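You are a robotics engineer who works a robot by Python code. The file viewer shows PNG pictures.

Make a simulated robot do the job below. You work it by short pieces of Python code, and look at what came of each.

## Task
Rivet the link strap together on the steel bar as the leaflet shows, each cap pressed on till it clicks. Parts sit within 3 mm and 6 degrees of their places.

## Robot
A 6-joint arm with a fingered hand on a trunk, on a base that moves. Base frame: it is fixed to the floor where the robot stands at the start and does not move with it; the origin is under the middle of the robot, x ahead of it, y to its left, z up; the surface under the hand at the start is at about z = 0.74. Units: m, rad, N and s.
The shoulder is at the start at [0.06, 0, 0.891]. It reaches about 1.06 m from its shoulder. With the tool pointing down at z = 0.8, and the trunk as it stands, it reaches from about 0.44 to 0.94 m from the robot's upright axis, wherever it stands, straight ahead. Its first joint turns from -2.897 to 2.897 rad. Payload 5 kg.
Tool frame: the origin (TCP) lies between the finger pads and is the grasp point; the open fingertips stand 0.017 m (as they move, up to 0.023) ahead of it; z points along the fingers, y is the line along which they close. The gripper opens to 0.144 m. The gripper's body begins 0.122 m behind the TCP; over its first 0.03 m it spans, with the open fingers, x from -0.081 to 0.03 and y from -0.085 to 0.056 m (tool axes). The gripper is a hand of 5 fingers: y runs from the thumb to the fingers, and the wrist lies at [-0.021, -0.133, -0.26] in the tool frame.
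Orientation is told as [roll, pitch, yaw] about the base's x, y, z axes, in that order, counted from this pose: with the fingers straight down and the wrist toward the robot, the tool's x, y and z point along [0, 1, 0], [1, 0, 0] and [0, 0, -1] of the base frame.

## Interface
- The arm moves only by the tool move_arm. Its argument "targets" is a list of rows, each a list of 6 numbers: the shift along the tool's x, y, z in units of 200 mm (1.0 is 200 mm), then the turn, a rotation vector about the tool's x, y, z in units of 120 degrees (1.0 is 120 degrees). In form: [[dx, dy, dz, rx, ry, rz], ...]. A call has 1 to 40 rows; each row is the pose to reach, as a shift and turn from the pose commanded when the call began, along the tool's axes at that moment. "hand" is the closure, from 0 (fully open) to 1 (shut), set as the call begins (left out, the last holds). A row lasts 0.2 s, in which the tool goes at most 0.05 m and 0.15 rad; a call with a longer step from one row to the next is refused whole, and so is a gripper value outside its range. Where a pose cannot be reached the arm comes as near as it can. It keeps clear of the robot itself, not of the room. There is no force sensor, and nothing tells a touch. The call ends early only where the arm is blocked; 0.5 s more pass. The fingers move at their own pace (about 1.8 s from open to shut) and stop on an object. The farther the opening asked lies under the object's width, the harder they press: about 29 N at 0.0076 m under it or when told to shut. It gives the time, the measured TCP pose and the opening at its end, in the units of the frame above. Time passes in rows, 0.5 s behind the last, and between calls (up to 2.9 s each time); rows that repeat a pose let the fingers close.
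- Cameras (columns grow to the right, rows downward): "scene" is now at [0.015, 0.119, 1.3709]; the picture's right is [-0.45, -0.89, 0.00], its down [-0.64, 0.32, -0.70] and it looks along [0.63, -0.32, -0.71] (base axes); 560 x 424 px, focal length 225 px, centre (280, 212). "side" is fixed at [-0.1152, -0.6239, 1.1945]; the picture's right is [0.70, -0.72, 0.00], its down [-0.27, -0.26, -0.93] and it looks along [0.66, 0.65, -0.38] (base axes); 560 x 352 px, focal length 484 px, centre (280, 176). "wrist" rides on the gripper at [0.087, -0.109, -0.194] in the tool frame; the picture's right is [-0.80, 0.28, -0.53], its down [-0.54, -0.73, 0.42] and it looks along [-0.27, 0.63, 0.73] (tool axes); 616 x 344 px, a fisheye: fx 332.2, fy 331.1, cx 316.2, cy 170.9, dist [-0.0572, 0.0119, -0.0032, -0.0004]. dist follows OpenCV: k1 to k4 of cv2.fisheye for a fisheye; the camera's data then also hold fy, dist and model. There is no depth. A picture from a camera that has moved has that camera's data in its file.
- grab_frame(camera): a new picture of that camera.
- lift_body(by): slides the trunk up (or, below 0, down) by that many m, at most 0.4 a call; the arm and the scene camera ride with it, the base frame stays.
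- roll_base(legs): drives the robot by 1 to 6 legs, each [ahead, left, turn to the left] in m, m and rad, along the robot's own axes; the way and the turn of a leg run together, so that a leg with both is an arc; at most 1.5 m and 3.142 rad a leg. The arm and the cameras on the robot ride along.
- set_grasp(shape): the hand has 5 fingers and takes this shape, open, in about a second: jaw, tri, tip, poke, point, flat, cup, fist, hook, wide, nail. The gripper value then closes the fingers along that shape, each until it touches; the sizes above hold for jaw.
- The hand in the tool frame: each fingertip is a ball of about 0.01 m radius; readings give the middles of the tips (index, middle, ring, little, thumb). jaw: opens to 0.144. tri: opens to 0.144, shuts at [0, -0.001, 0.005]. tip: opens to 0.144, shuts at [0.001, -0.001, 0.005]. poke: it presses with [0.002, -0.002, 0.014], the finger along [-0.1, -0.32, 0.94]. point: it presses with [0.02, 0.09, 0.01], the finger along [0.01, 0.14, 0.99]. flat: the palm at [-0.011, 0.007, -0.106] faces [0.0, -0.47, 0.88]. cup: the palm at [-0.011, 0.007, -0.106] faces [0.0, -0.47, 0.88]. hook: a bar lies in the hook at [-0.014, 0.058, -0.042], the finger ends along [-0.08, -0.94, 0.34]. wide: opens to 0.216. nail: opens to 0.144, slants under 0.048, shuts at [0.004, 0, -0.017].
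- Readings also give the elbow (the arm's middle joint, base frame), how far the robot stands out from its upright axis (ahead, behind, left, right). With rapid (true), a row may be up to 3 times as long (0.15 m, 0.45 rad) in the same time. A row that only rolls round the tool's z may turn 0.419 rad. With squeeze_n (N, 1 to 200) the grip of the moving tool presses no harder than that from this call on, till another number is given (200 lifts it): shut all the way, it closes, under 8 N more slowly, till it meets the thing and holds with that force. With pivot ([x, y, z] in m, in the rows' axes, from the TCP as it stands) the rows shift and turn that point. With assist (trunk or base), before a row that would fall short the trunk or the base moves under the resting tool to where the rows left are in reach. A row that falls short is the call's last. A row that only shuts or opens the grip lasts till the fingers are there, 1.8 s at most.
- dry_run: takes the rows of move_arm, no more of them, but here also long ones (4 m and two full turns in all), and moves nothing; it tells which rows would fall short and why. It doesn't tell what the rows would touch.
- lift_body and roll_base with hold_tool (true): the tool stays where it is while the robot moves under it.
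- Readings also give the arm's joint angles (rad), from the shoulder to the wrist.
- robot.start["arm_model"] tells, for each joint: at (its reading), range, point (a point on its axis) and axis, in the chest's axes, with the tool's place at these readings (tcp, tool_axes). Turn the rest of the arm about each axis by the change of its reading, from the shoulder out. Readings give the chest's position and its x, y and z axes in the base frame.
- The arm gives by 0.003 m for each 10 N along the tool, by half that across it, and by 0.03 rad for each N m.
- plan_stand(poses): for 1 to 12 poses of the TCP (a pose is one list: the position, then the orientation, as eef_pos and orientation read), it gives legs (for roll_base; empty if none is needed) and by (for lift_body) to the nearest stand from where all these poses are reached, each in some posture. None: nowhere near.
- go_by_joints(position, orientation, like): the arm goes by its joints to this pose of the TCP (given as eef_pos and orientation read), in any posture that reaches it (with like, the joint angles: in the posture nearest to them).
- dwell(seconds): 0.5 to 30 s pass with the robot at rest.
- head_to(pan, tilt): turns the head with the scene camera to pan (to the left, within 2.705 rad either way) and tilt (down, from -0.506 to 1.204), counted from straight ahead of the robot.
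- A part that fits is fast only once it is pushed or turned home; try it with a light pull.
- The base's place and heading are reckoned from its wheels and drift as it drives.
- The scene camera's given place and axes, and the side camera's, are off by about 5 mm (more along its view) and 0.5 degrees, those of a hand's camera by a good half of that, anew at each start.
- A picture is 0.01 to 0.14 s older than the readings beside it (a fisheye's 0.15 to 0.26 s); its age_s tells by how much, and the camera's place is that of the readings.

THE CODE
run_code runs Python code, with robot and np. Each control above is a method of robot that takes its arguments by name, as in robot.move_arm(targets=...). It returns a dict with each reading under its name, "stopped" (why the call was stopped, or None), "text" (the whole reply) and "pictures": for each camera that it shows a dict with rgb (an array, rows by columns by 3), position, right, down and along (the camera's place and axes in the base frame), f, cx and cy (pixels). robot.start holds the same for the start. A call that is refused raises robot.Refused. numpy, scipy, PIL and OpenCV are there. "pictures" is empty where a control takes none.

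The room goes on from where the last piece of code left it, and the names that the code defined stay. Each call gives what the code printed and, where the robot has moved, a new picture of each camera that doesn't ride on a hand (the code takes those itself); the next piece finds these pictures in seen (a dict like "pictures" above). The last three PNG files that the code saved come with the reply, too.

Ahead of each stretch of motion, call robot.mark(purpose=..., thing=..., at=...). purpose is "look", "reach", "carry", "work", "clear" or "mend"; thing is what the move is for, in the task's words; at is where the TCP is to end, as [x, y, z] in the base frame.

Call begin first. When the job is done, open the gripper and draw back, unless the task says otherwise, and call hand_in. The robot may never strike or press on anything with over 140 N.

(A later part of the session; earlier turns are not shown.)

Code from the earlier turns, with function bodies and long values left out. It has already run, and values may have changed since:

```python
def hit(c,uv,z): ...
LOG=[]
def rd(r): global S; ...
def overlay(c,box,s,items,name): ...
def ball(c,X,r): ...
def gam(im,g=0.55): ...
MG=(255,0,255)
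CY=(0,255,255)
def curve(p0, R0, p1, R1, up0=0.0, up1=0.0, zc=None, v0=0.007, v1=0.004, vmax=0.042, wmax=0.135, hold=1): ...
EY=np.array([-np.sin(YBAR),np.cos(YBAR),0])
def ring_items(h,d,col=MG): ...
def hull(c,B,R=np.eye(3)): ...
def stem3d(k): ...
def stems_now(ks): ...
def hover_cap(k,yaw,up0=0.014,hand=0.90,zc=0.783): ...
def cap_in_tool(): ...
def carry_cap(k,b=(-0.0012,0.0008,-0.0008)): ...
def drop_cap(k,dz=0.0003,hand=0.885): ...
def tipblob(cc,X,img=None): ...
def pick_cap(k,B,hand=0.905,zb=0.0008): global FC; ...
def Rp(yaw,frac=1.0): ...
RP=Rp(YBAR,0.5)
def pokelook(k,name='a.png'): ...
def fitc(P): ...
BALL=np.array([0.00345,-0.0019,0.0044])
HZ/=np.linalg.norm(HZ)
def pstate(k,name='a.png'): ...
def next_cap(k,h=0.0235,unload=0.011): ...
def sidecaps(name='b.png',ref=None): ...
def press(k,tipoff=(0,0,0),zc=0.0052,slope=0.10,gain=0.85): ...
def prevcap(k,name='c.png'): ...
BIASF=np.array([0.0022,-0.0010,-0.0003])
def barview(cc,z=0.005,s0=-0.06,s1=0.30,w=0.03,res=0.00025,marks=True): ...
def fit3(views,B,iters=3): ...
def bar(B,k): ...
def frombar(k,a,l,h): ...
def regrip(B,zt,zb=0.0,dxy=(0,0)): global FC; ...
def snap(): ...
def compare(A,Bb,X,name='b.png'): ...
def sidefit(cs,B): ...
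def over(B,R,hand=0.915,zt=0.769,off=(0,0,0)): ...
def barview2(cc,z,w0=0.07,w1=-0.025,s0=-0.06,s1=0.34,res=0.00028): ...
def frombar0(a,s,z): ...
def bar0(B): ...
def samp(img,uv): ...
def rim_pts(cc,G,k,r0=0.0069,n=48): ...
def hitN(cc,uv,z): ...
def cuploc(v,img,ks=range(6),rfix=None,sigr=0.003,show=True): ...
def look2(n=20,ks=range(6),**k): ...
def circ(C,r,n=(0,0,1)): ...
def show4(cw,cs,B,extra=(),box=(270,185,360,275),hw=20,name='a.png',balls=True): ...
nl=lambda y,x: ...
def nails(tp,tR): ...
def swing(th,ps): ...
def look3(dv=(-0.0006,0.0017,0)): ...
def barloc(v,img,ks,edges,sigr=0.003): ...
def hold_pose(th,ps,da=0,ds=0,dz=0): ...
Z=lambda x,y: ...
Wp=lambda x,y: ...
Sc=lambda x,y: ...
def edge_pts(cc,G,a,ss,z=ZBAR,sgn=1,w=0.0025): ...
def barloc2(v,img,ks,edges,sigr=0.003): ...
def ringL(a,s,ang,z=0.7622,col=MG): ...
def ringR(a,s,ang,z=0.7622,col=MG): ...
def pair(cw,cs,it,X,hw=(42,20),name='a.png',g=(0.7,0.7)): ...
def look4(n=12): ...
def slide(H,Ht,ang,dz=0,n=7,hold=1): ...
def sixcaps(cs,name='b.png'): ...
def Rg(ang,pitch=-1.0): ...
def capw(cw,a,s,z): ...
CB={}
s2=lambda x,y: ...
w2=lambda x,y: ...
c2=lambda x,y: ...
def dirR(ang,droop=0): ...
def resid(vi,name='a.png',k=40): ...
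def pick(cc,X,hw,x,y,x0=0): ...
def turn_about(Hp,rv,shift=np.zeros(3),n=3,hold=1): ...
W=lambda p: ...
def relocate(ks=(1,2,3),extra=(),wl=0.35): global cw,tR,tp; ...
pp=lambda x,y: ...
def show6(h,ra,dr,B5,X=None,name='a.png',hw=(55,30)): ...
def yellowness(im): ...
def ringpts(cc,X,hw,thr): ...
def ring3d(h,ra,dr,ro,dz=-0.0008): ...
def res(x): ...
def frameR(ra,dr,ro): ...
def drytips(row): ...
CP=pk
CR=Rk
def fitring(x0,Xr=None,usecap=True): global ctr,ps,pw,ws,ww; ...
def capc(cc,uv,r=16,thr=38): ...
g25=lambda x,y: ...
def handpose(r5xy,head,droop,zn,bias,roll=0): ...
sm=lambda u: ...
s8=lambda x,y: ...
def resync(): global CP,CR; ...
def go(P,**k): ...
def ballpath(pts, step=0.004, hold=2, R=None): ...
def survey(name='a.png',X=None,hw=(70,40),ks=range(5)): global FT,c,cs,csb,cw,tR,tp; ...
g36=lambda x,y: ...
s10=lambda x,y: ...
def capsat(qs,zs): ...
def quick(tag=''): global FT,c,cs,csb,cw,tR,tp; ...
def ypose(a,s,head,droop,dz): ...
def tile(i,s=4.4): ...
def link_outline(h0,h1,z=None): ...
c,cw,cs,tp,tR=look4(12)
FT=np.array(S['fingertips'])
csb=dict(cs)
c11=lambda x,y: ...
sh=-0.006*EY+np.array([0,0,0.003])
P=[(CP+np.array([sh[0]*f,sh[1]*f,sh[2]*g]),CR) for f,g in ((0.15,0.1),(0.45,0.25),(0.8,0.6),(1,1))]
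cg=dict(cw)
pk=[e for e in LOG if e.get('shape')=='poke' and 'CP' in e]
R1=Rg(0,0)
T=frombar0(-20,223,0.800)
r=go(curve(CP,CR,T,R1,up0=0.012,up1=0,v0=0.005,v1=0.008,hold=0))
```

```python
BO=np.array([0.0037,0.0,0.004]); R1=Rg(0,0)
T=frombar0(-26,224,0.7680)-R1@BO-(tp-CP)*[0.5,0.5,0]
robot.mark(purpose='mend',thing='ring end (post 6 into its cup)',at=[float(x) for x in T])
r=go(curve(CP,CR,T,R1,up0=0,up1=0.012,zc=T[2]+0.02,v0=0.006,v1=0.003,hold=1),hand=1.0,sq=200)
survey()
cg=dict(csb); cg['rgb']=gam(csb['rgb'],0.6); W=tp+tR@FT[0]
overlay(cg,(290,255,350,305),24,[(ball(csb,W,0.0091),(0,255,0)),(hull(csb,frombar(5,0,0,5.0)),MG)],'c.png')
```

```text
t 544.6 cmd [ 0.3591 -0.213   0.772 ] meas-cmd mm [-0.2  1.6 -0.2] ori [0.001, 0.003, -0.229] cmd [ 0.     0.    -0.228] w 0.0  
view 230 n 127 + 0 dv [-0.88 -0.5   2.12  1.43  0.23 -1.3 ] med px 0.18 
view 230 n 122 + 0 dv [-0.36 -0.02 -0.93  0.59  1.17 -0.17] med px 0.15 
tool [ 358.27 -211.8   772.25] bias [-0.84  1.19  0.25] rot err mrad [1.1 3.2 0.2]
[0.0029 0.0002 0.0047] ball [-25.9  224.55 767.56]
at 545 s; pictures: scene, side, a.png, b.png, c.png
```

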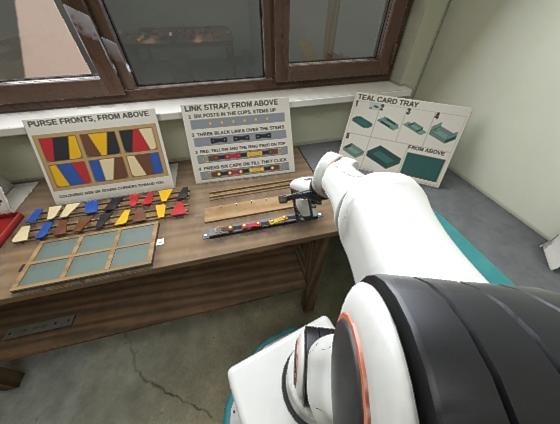

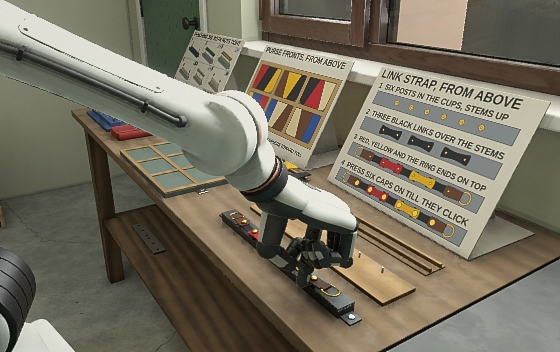

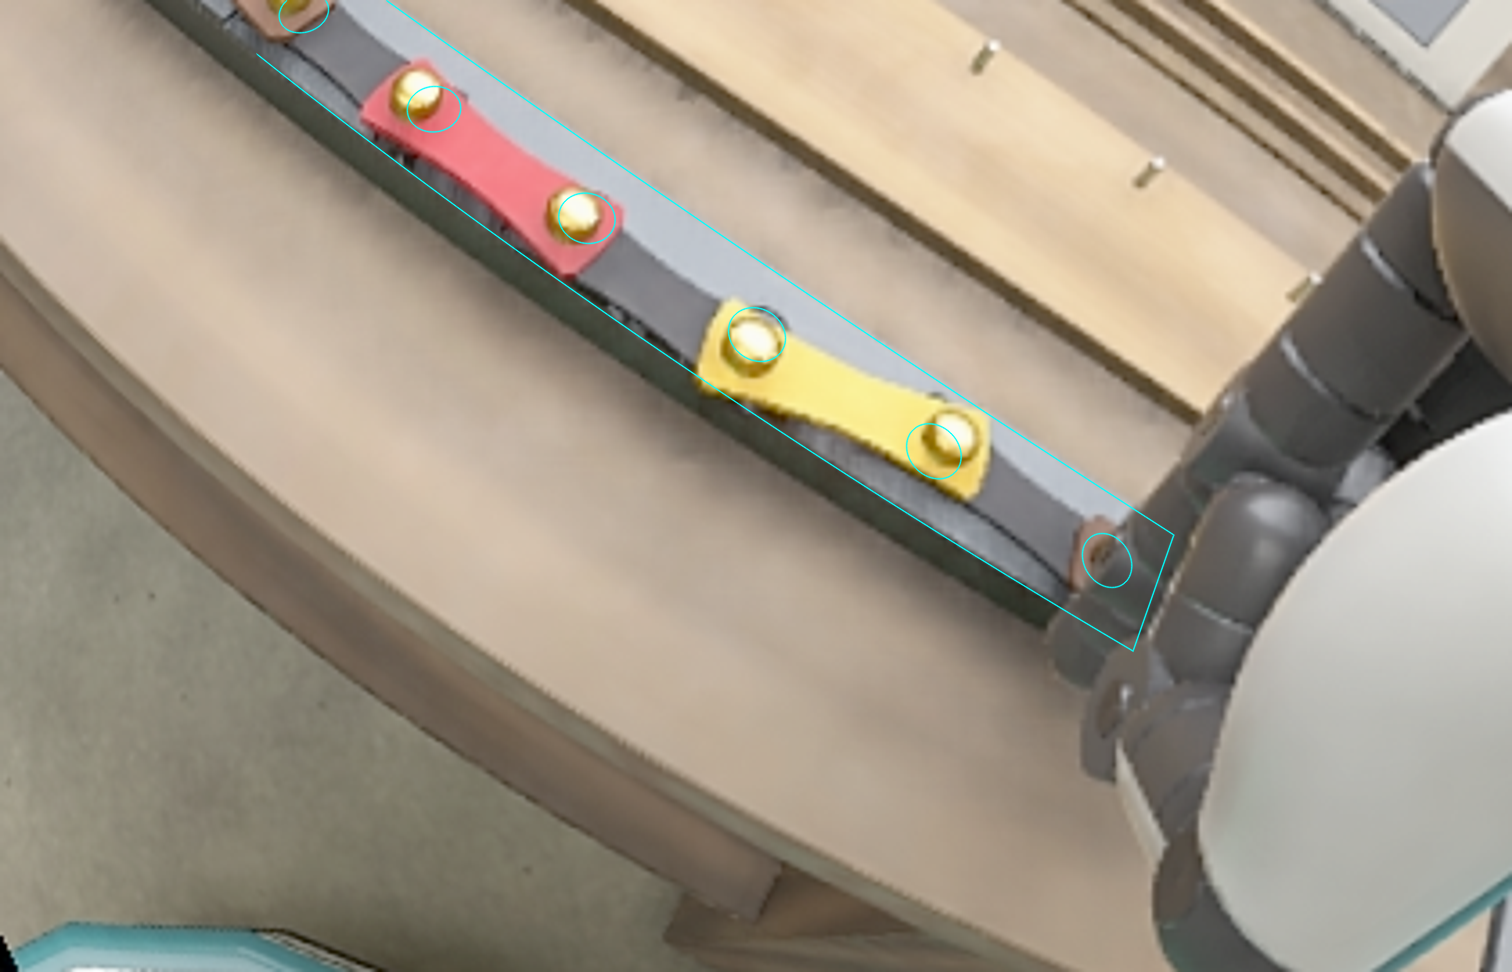

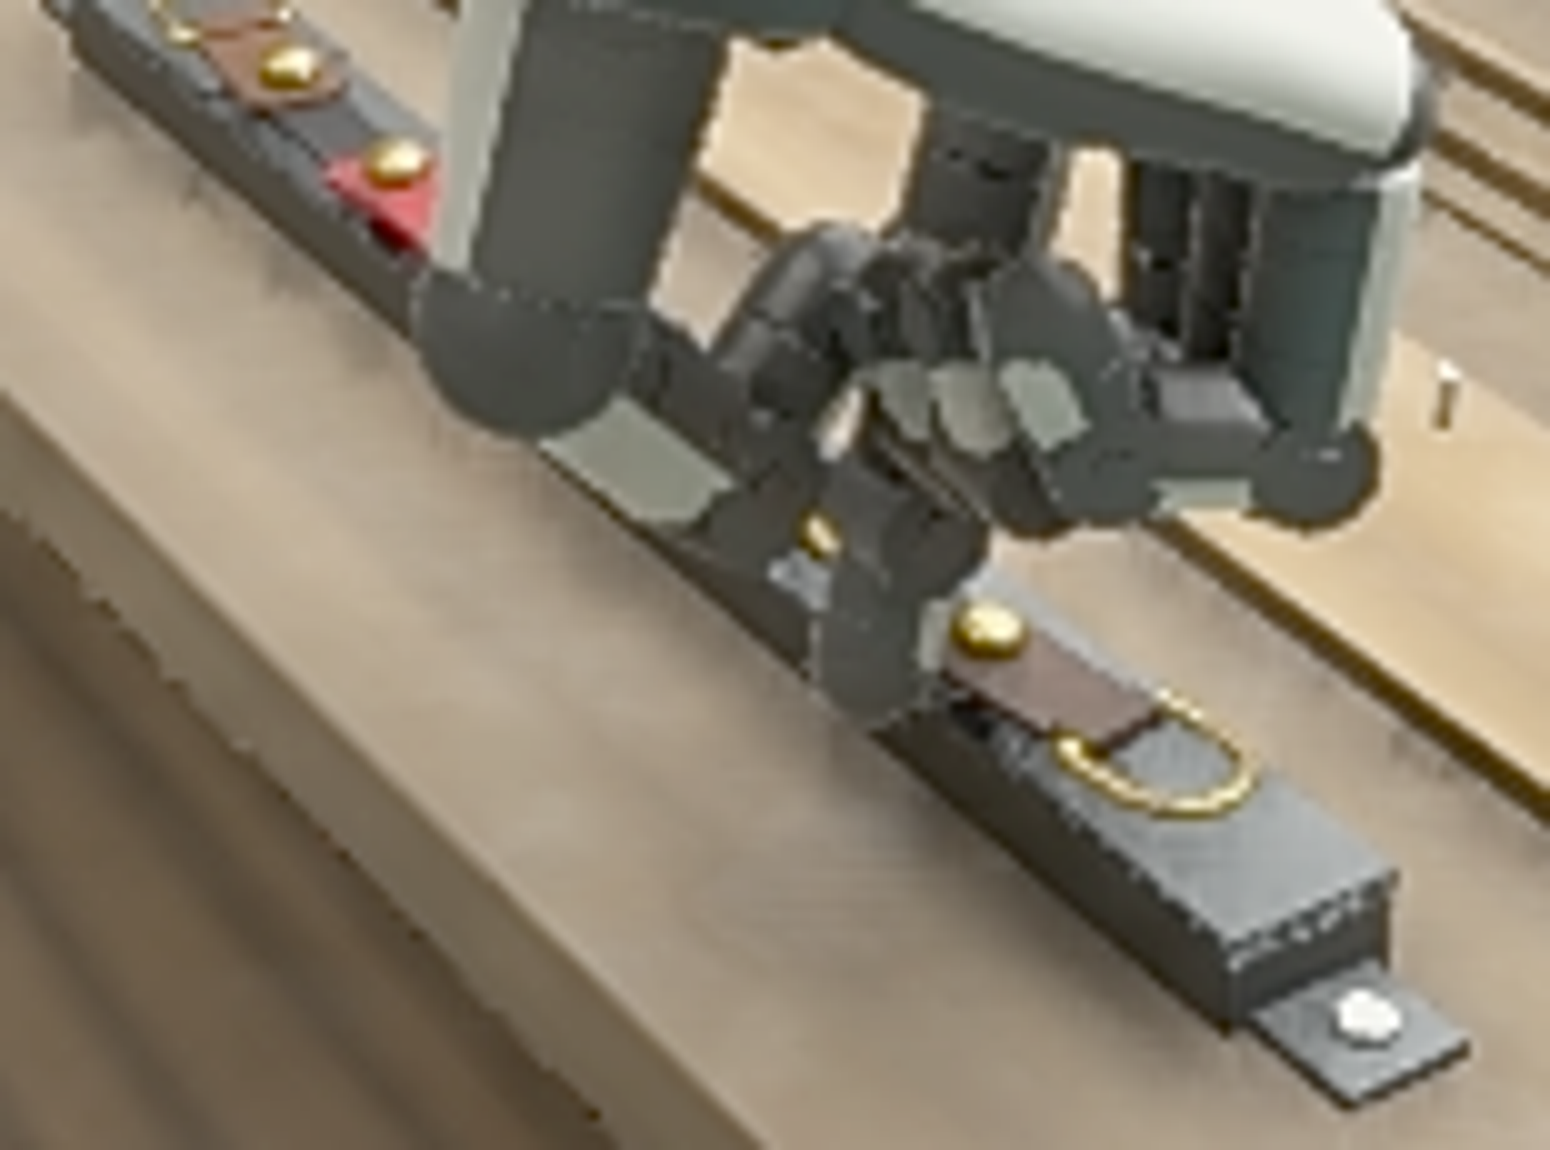

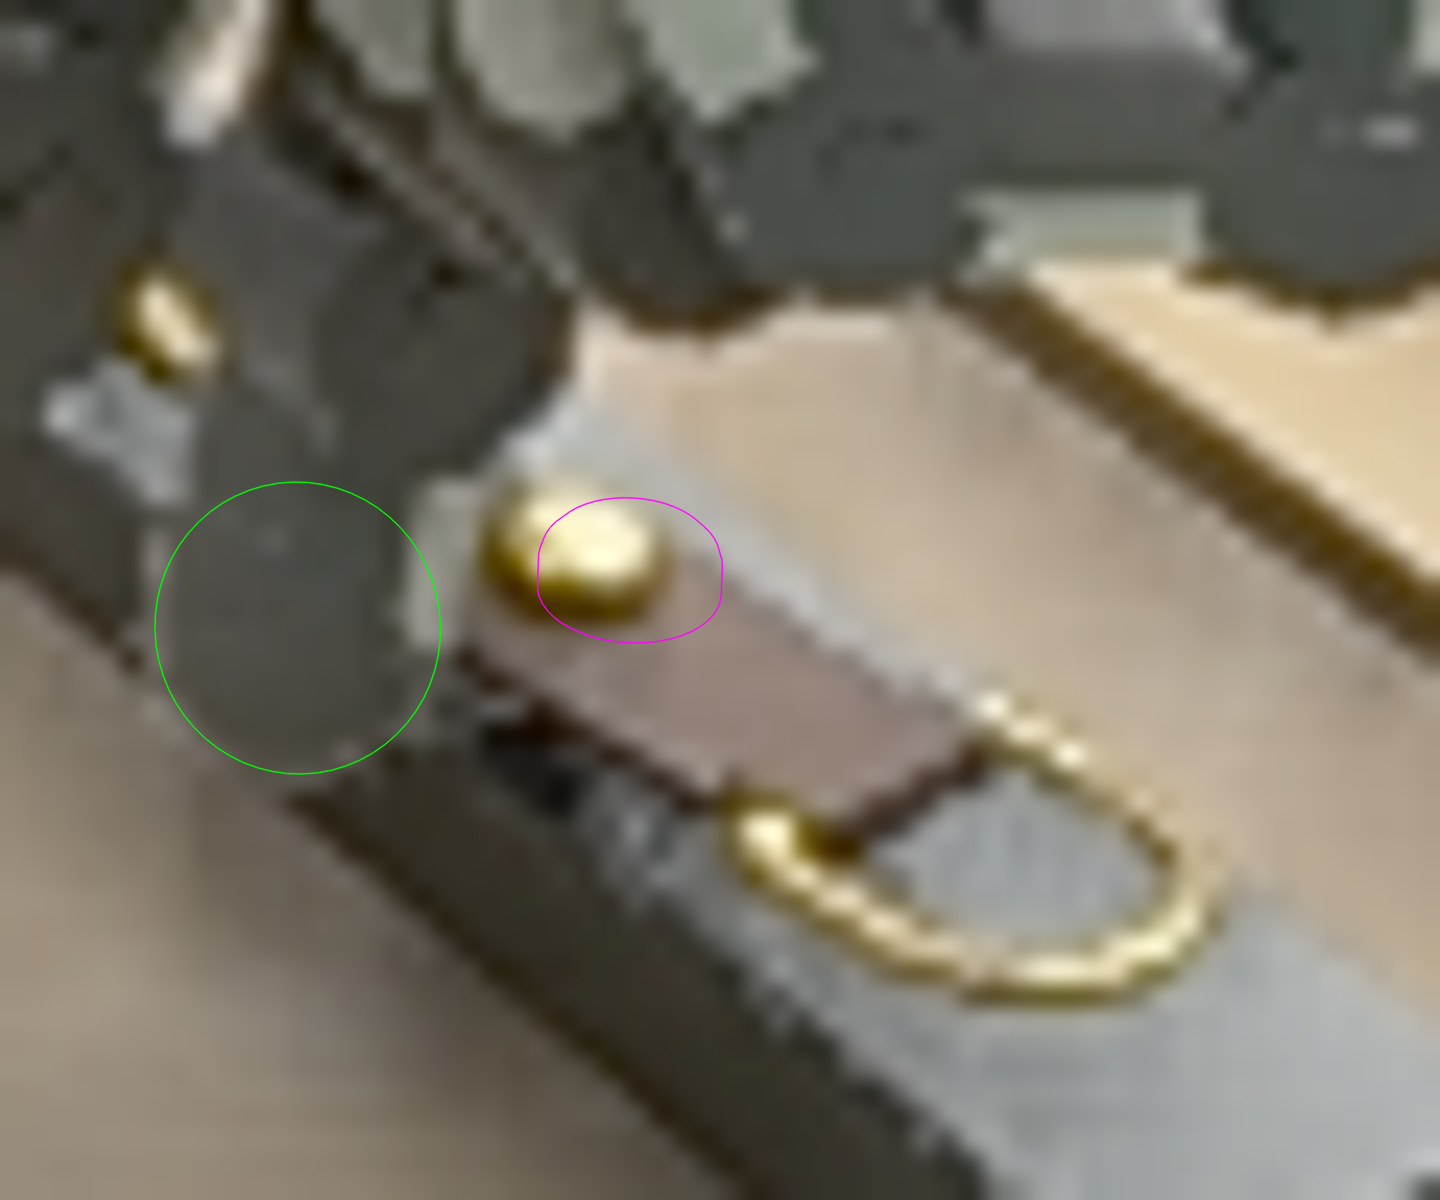

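```python
P=ballpath([(-22.5,223,0.7675),(-17.3,223,0.7675)],step=0.0016,hold=2)
robot.mark(purpose='mend',thing='ring end (post 6 into its cup)',at=[float(x) for x in P[-1][0]])
r=go(P)
survey()
def sideview(k=5,box=(290,255,350,305),name='c.png'):
    cg=dict(csb); cg['rgb']=gam(csb['rgb'],0.6); W=tp+tR@FT[0]
    overlay(cg,box,24,[(ball(csb,W,0.0091),(0,255,0)),(hull(csb,frombar(k,0,0,5.0)),MG)]+ring_items(frombar(5,0,0,5.0),-EY,CY)[1:],name)
sideview()
```

```text
t 547.3 cmd [ 0.3678 -0.2134  0.7719] meas-cmd mm [ 1.1 -0.1  0.3] ori [0.001, 0.001, -0.229] cmd [ 0.     0.    -0.228] w 0.0  
view 231 n 132 + 0 dv [-0.33 -0.22  0.4  -1.58 -0.85  1.56] med px 0.18 
tool [ 366.85 -213.51  772.15] bias [-0.98 -0.09  0.2 ] rot err mrad [1.8 2.7 0.7]
[0.003  0.0011 0.0035] ball [-16.25 224.18 768.65]
at 547 s; pictures: scene, side, a.png, b.png, c.png
```

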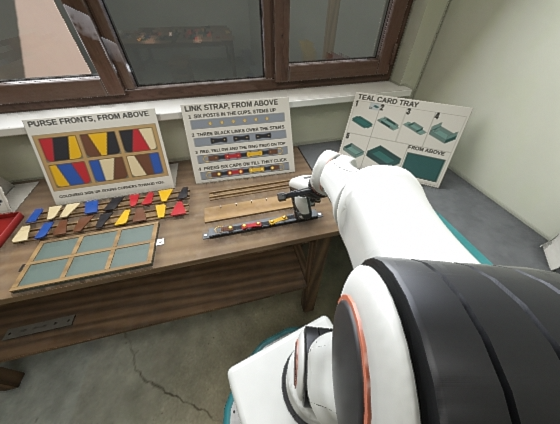

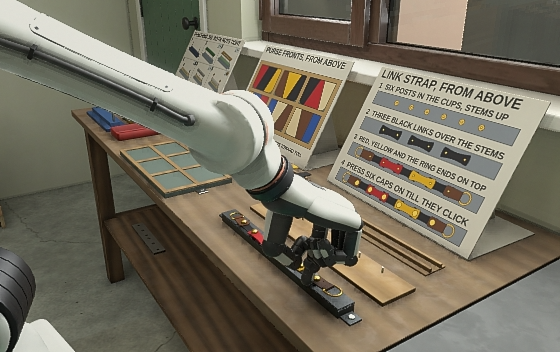

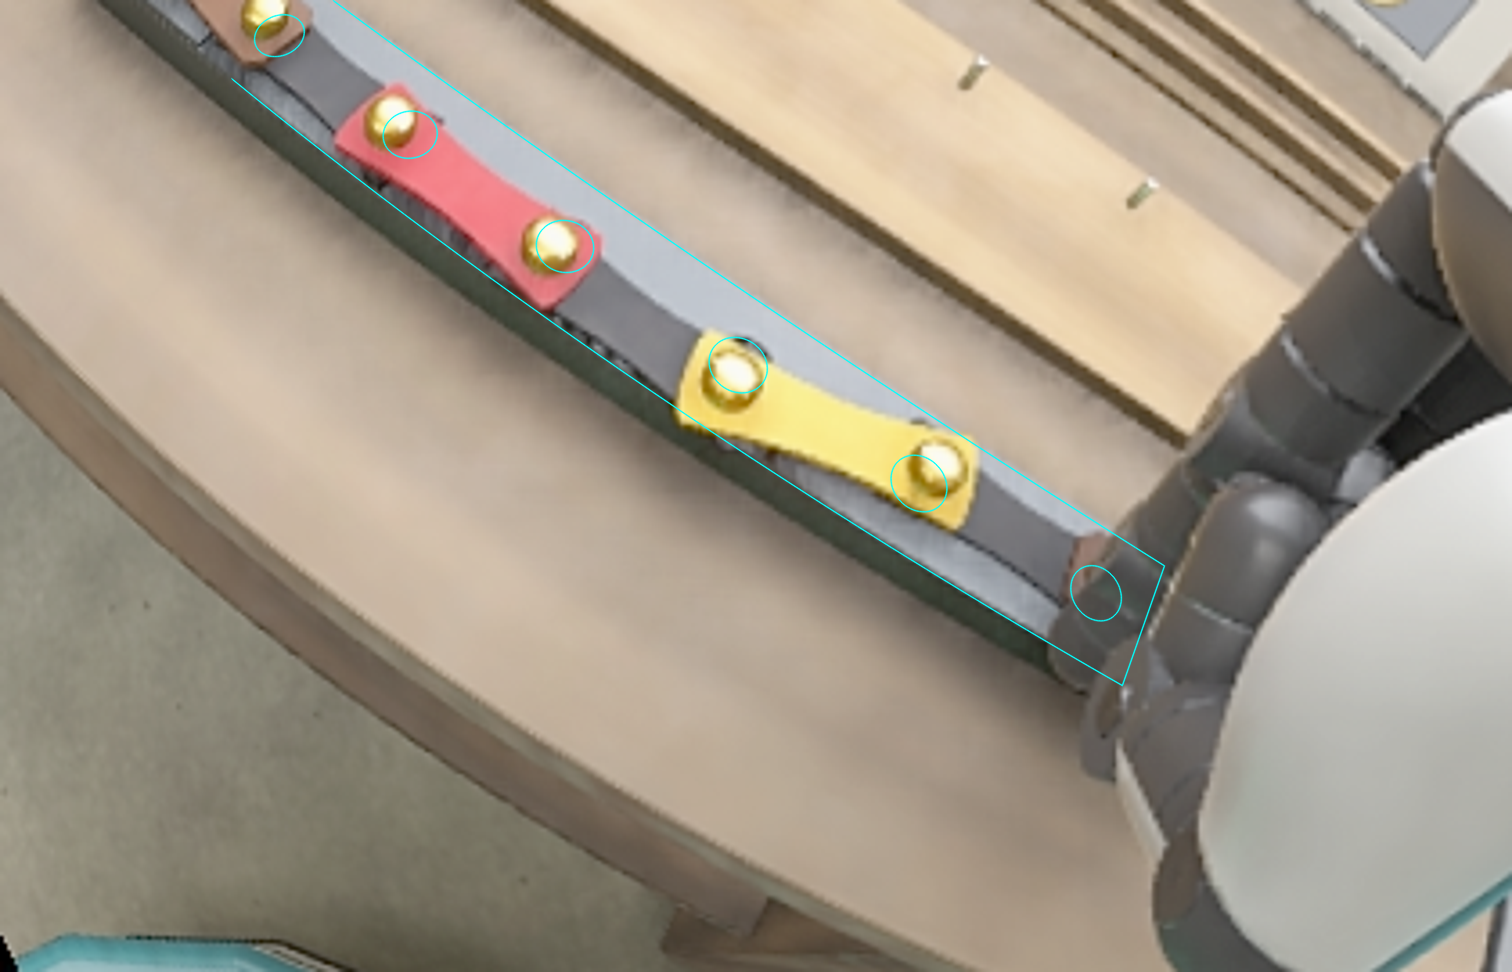

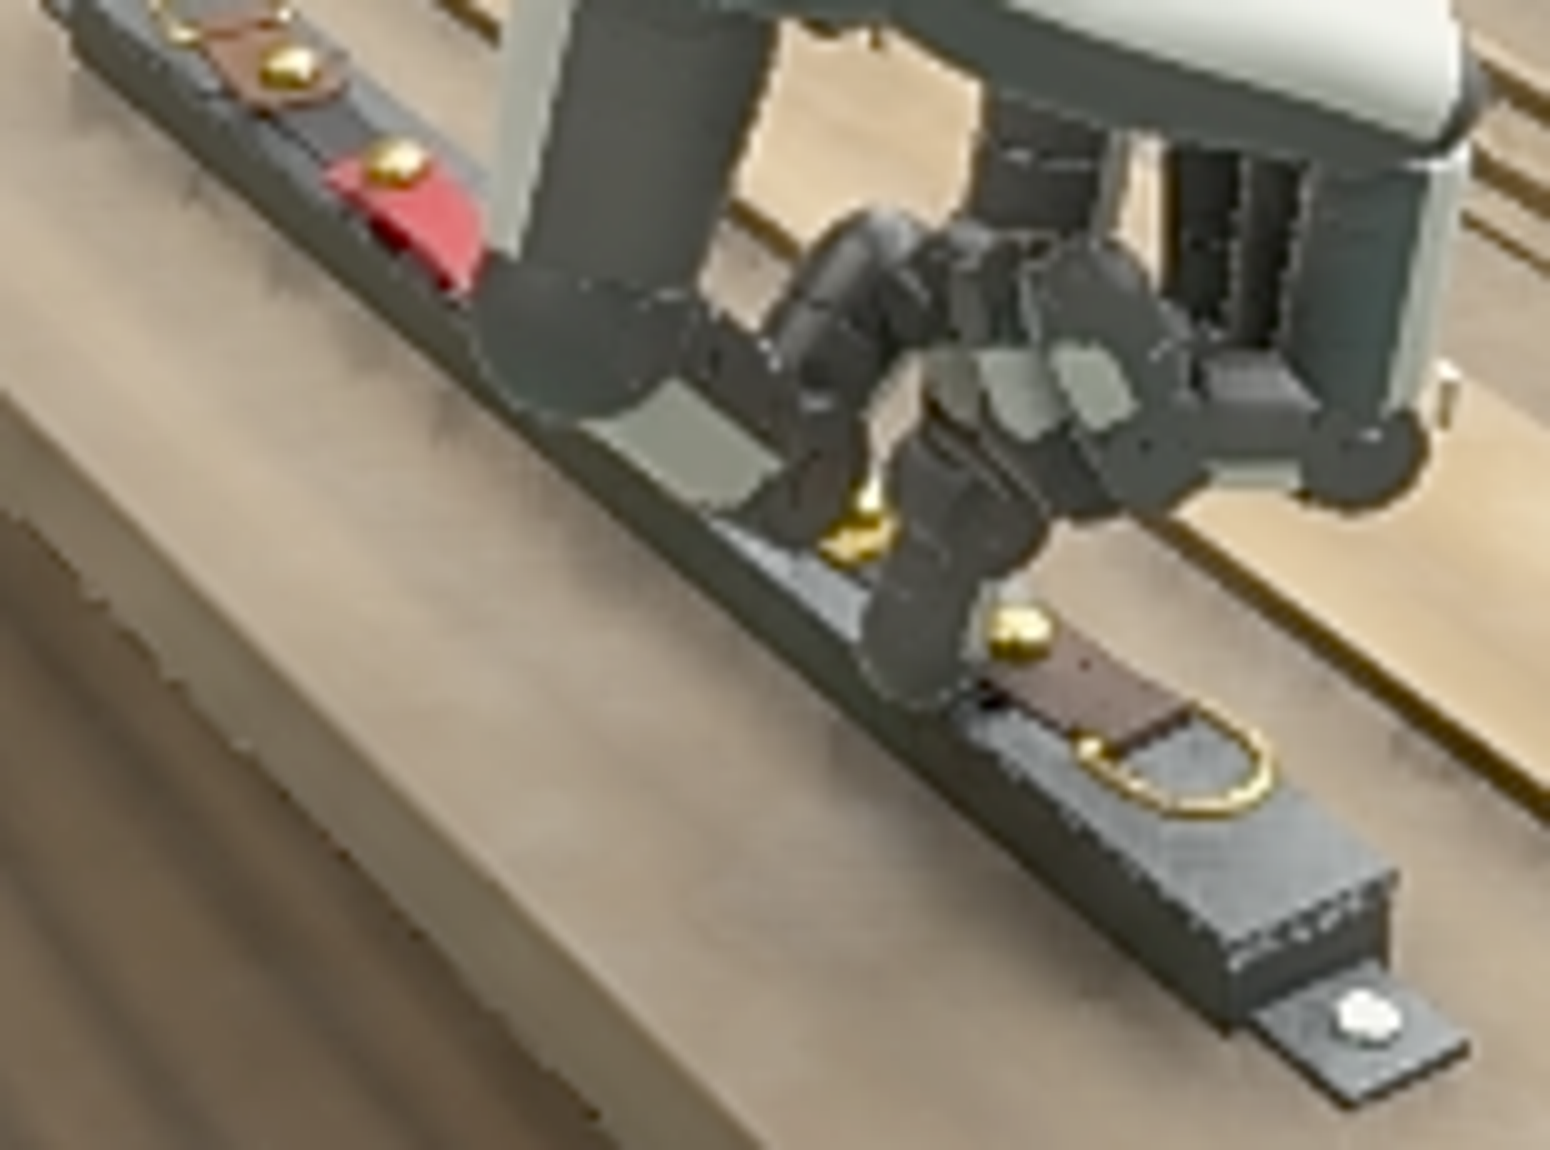

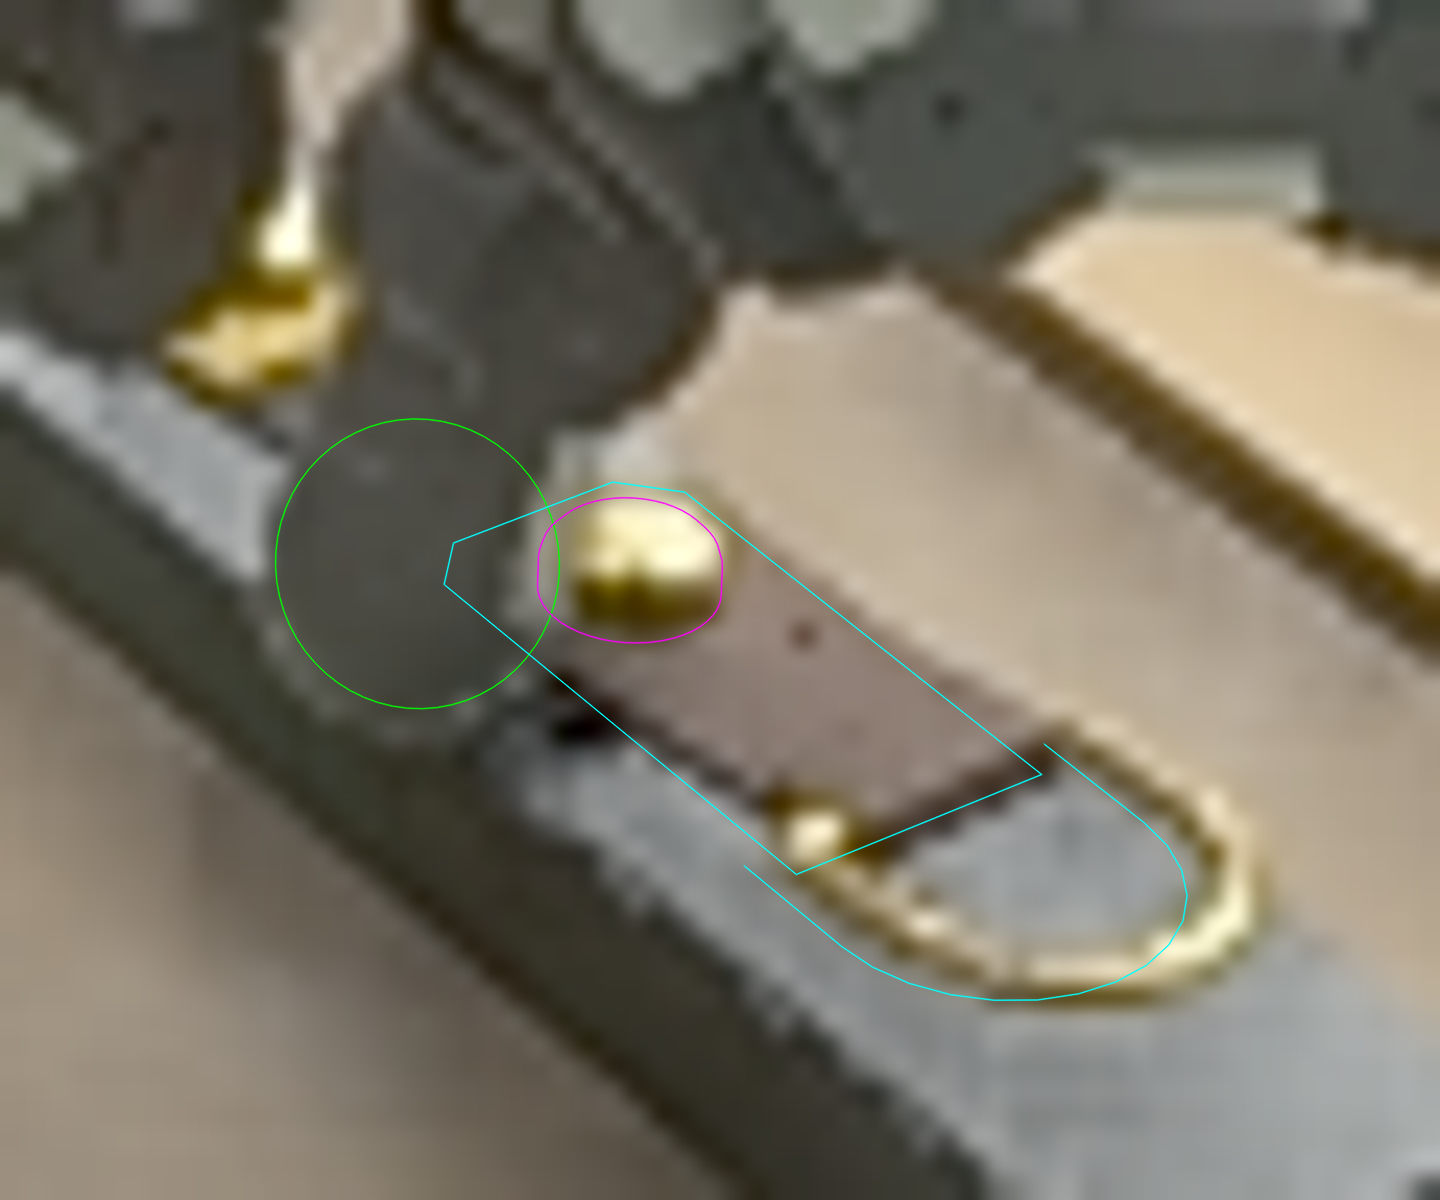

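```python
def ballgo(pts,v0=0.003,v1=0.003,vmax=0.03,hold=1,B0=None):
    # smooth ball path, slow at both ends
    from scipy.interpolate import PchipInterpolator
    if B0 is None: B0=tp+tR@BO
    Q=np.array([B0]+[frombar0(*p) for p in pts]); L=np.r_[0,np.cumsum(np.linalg.norm(np.diff(Q,axis=0),axis=1))]
    f=PchipInterpolator(L,Q); l=np.linspace(0,L[-1],400); vm=np.minimum(vmax,np.minimum(v0+0.6*l[1:],v1+0.7*(L[-1]-l[1:])))
    M=np.r_[0,np.cumsum(np.diff(l)/vm)]; n=max(2,int(np.ceil(M[-1])))
    out=[(CP+f(np.interp(m,M,l))-B0,CR) for m in np.linspace(0,M[-1],n+1)[1:]]
    return out+[out[-1]]*hold
BO=np.array([0.0032,0.0004,0.0042])
P=ballgo([(-25,221,0.7685),(-32,200,0.7695),(-33,150,0.769),(-30,134,0.7677)])
robot.mark(purpose='mend',thing='yellow link (post 4 into its cup)',at=[float(x) for x in P[-1][0]])
r=go(P)
survey(); print('ball nominal',bar0(tp+tR@BO)); sideview()
```

```text
t 549.4 cmd [ 0.3754 -0.1228  0.7717] meas-cmd mm [-0.2  0.6  0.2] ori [-0.001, 0.001, -0.229] cmd [ 0.     0.    -0.228] w 0.0  
view 232 n 189 + 0 dv [-0.34  0.59 -0.68 -0.74  0.43  0.39] med px 0.07 
tool [ 374.35 -121.93  772.79] bias [-1.07  0.89  1.09] rot err mrad [-0.9  4.7  0.7]
[0.0033 0.0011 0.0053] ball [-29.61 132.98 767.48]
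ball nominal [-30.31 133.08 768.58]
at 549 s; pictures: scene, side, a.png, b.png, c.png
```

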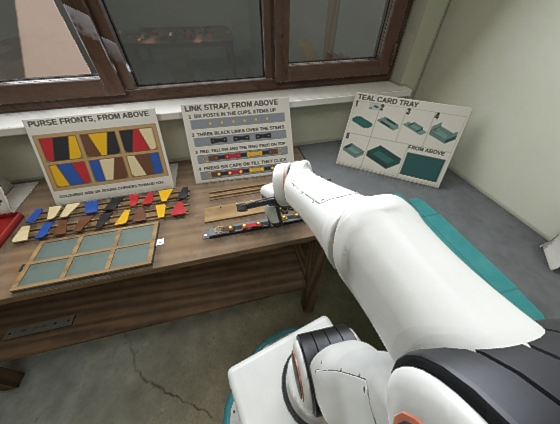

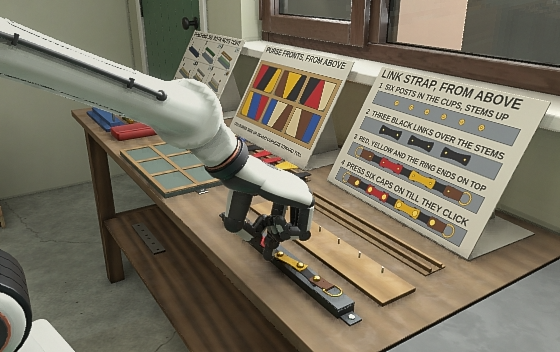

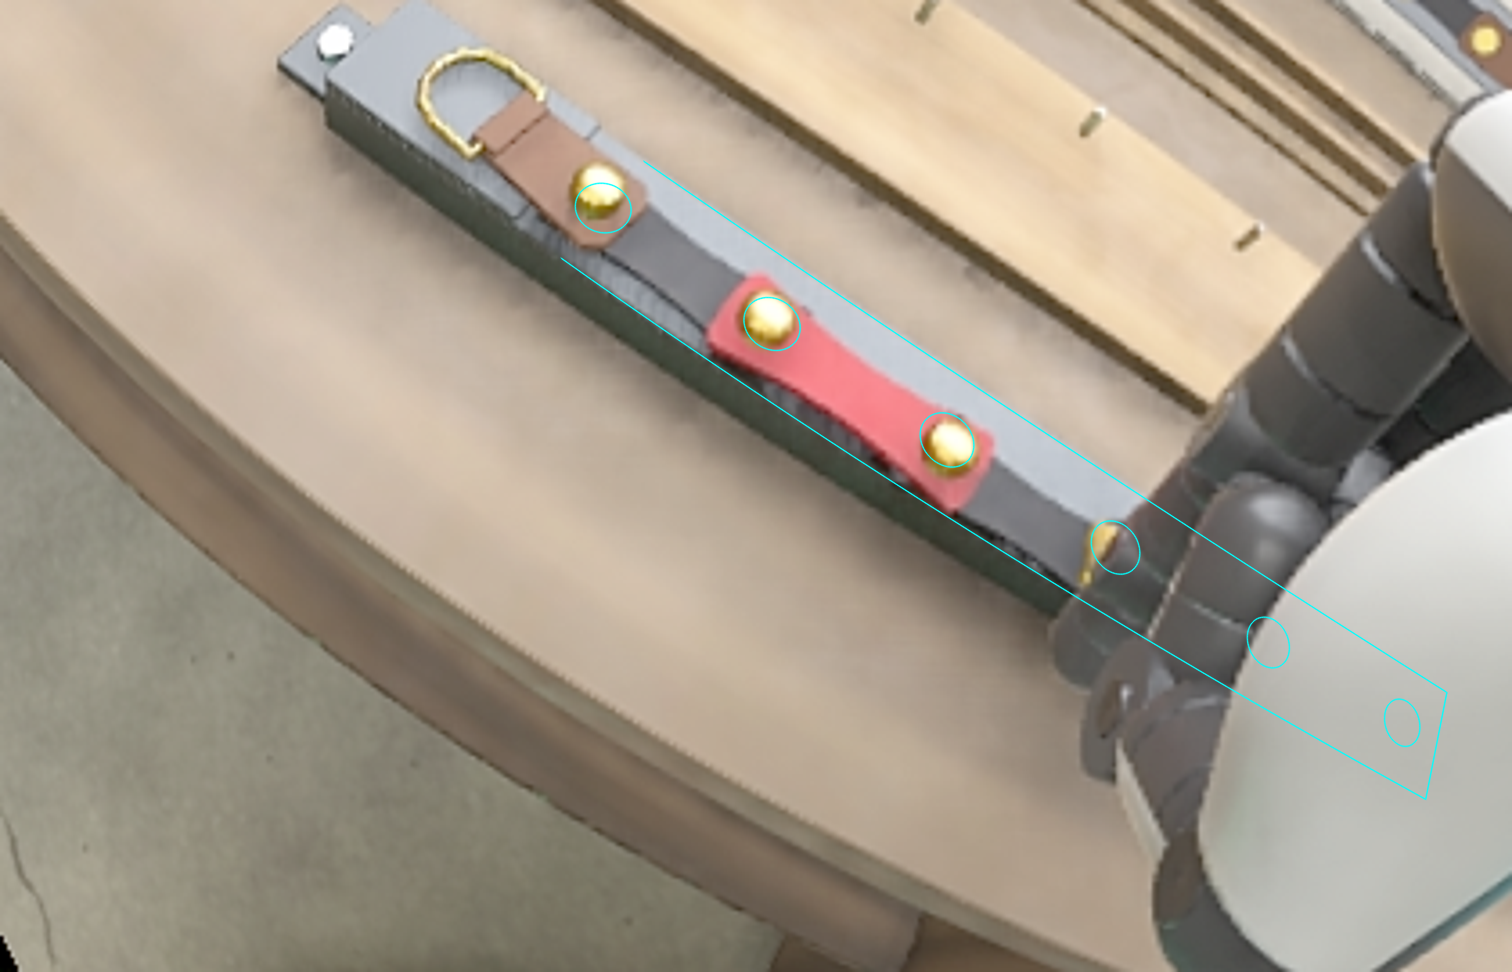

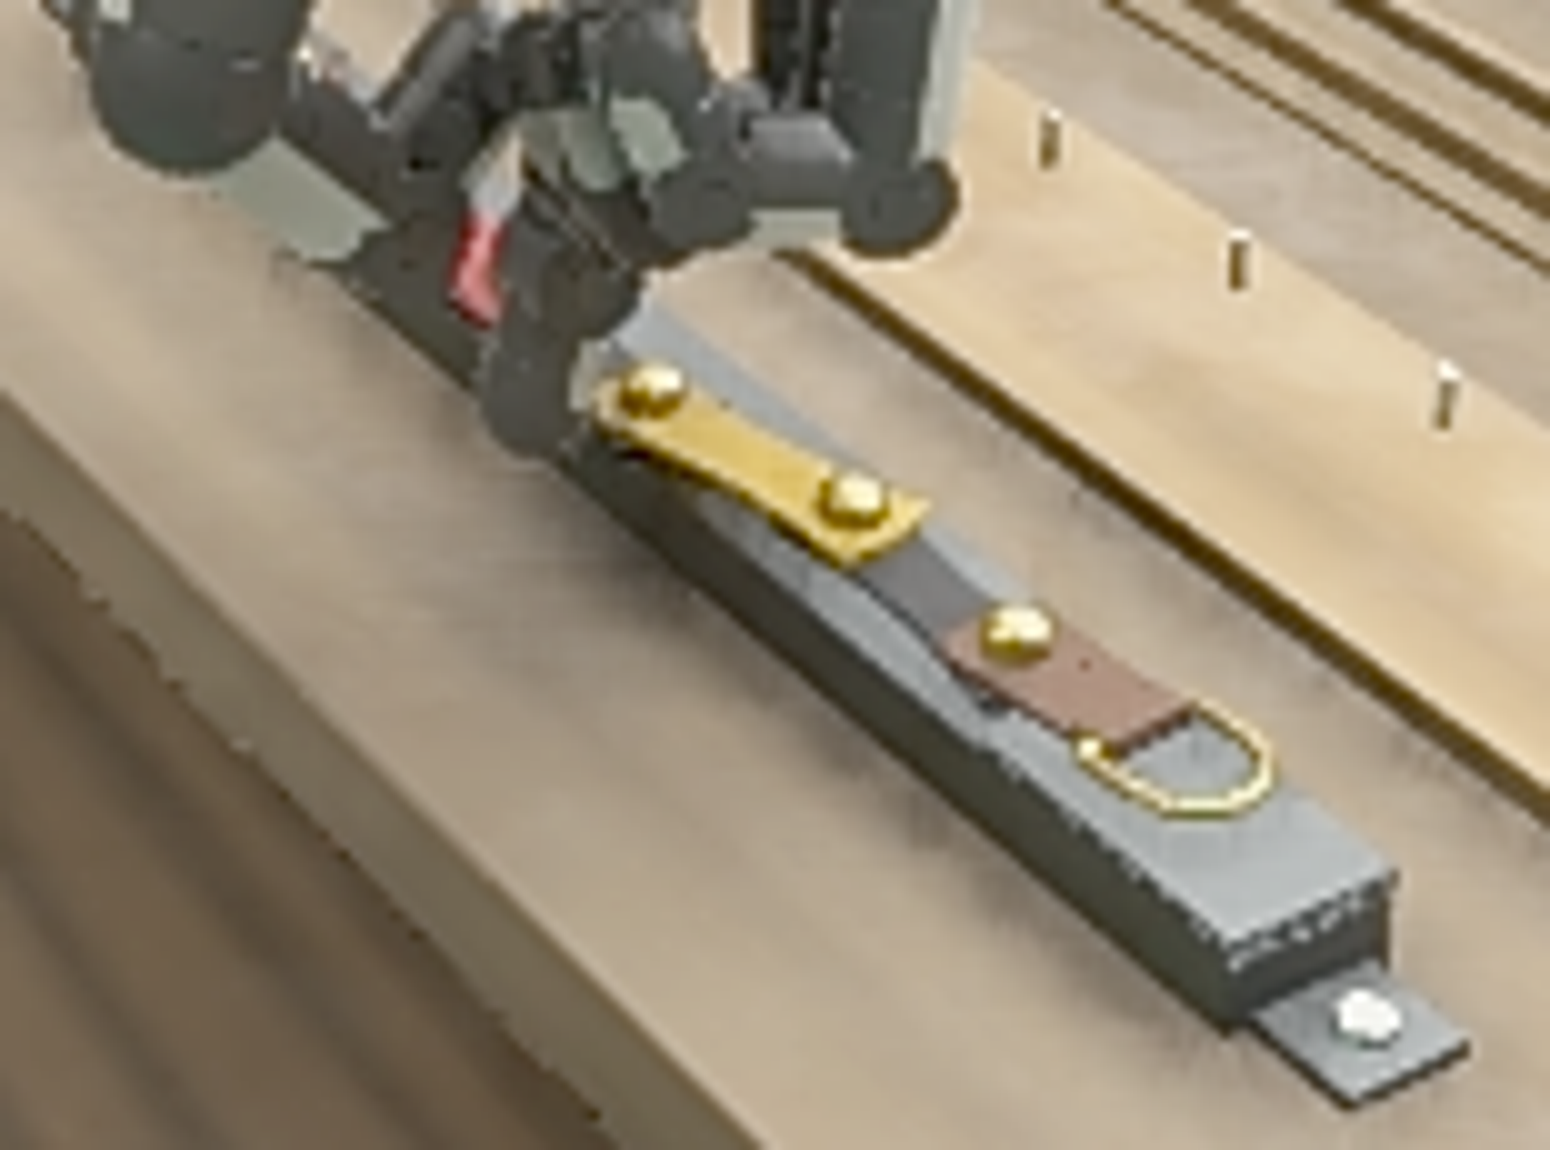

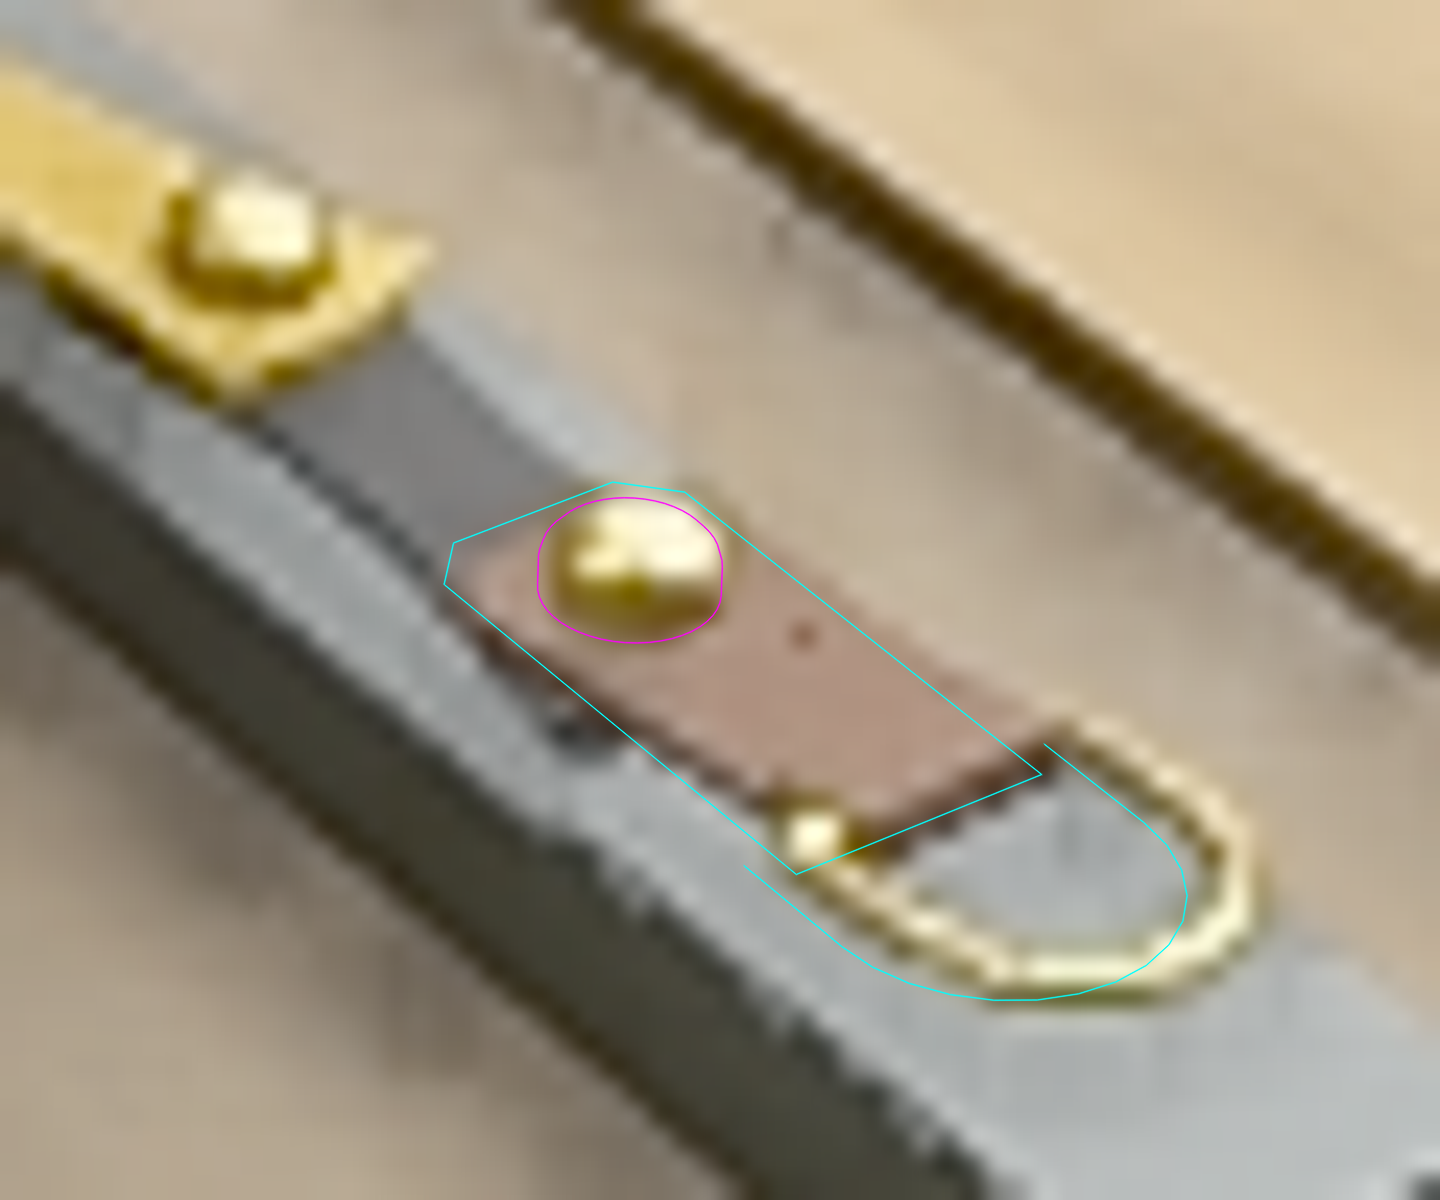

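```python
P=ballgo([(-26,135,0.7681),(-17.5,135.5,0.7681)],v0=0.002,v1=0.001,vmax=0.0025,hold=2)
robot.mark(purpose='mend',thing='yellow link (post 4 into its cup)',at=[float(x) for x in P[-1][0]])
r=go(P)
survey(); print('ball nominal',bar0(tp+tR@BO))
def sideview2(box=(255,230,345,300),name='c.png'):
    cg=dict(csb); cg['rgb']=gam(csb['rgb'],0.6); W=tp+tR@BO
    overlay(cg,box,16,[(ball(csb,W,0.0091),(0,255,0))]+[(hull(csb,frombar(k,0,0,5.0)),MG) for k in range(6)]+ring_items(frombar(5,0,0,5.0),-EY,CY)[1:],name)
sideview2()
```

```text
t 551.5 cmd [ 0.3874 -0.1281  0.7712] meas-cmd mm [-1.1  0.4 -0.1] ori [0.001, 0.003, -0.229] cmd [ 0.     0.    -0.228] w 0.0  
view 233 n 199 + 0 dv [-1.1   0.57  0.18 -0.8   1.11 -0.7 ] med px 0.07 
tool [ 385.67 -127.01  770.73] bias [-1.69  1.06 -0.49] rot err mrad [1.4 3.1 0.5]
[ 0.0037 -0.0012  0.0041] ball [-19.74 134.96 766.64]
ball nominal [-18.14 135.46 766.53]
at 552 s; pictures: scene, side, a.png, b.png, c.png
```

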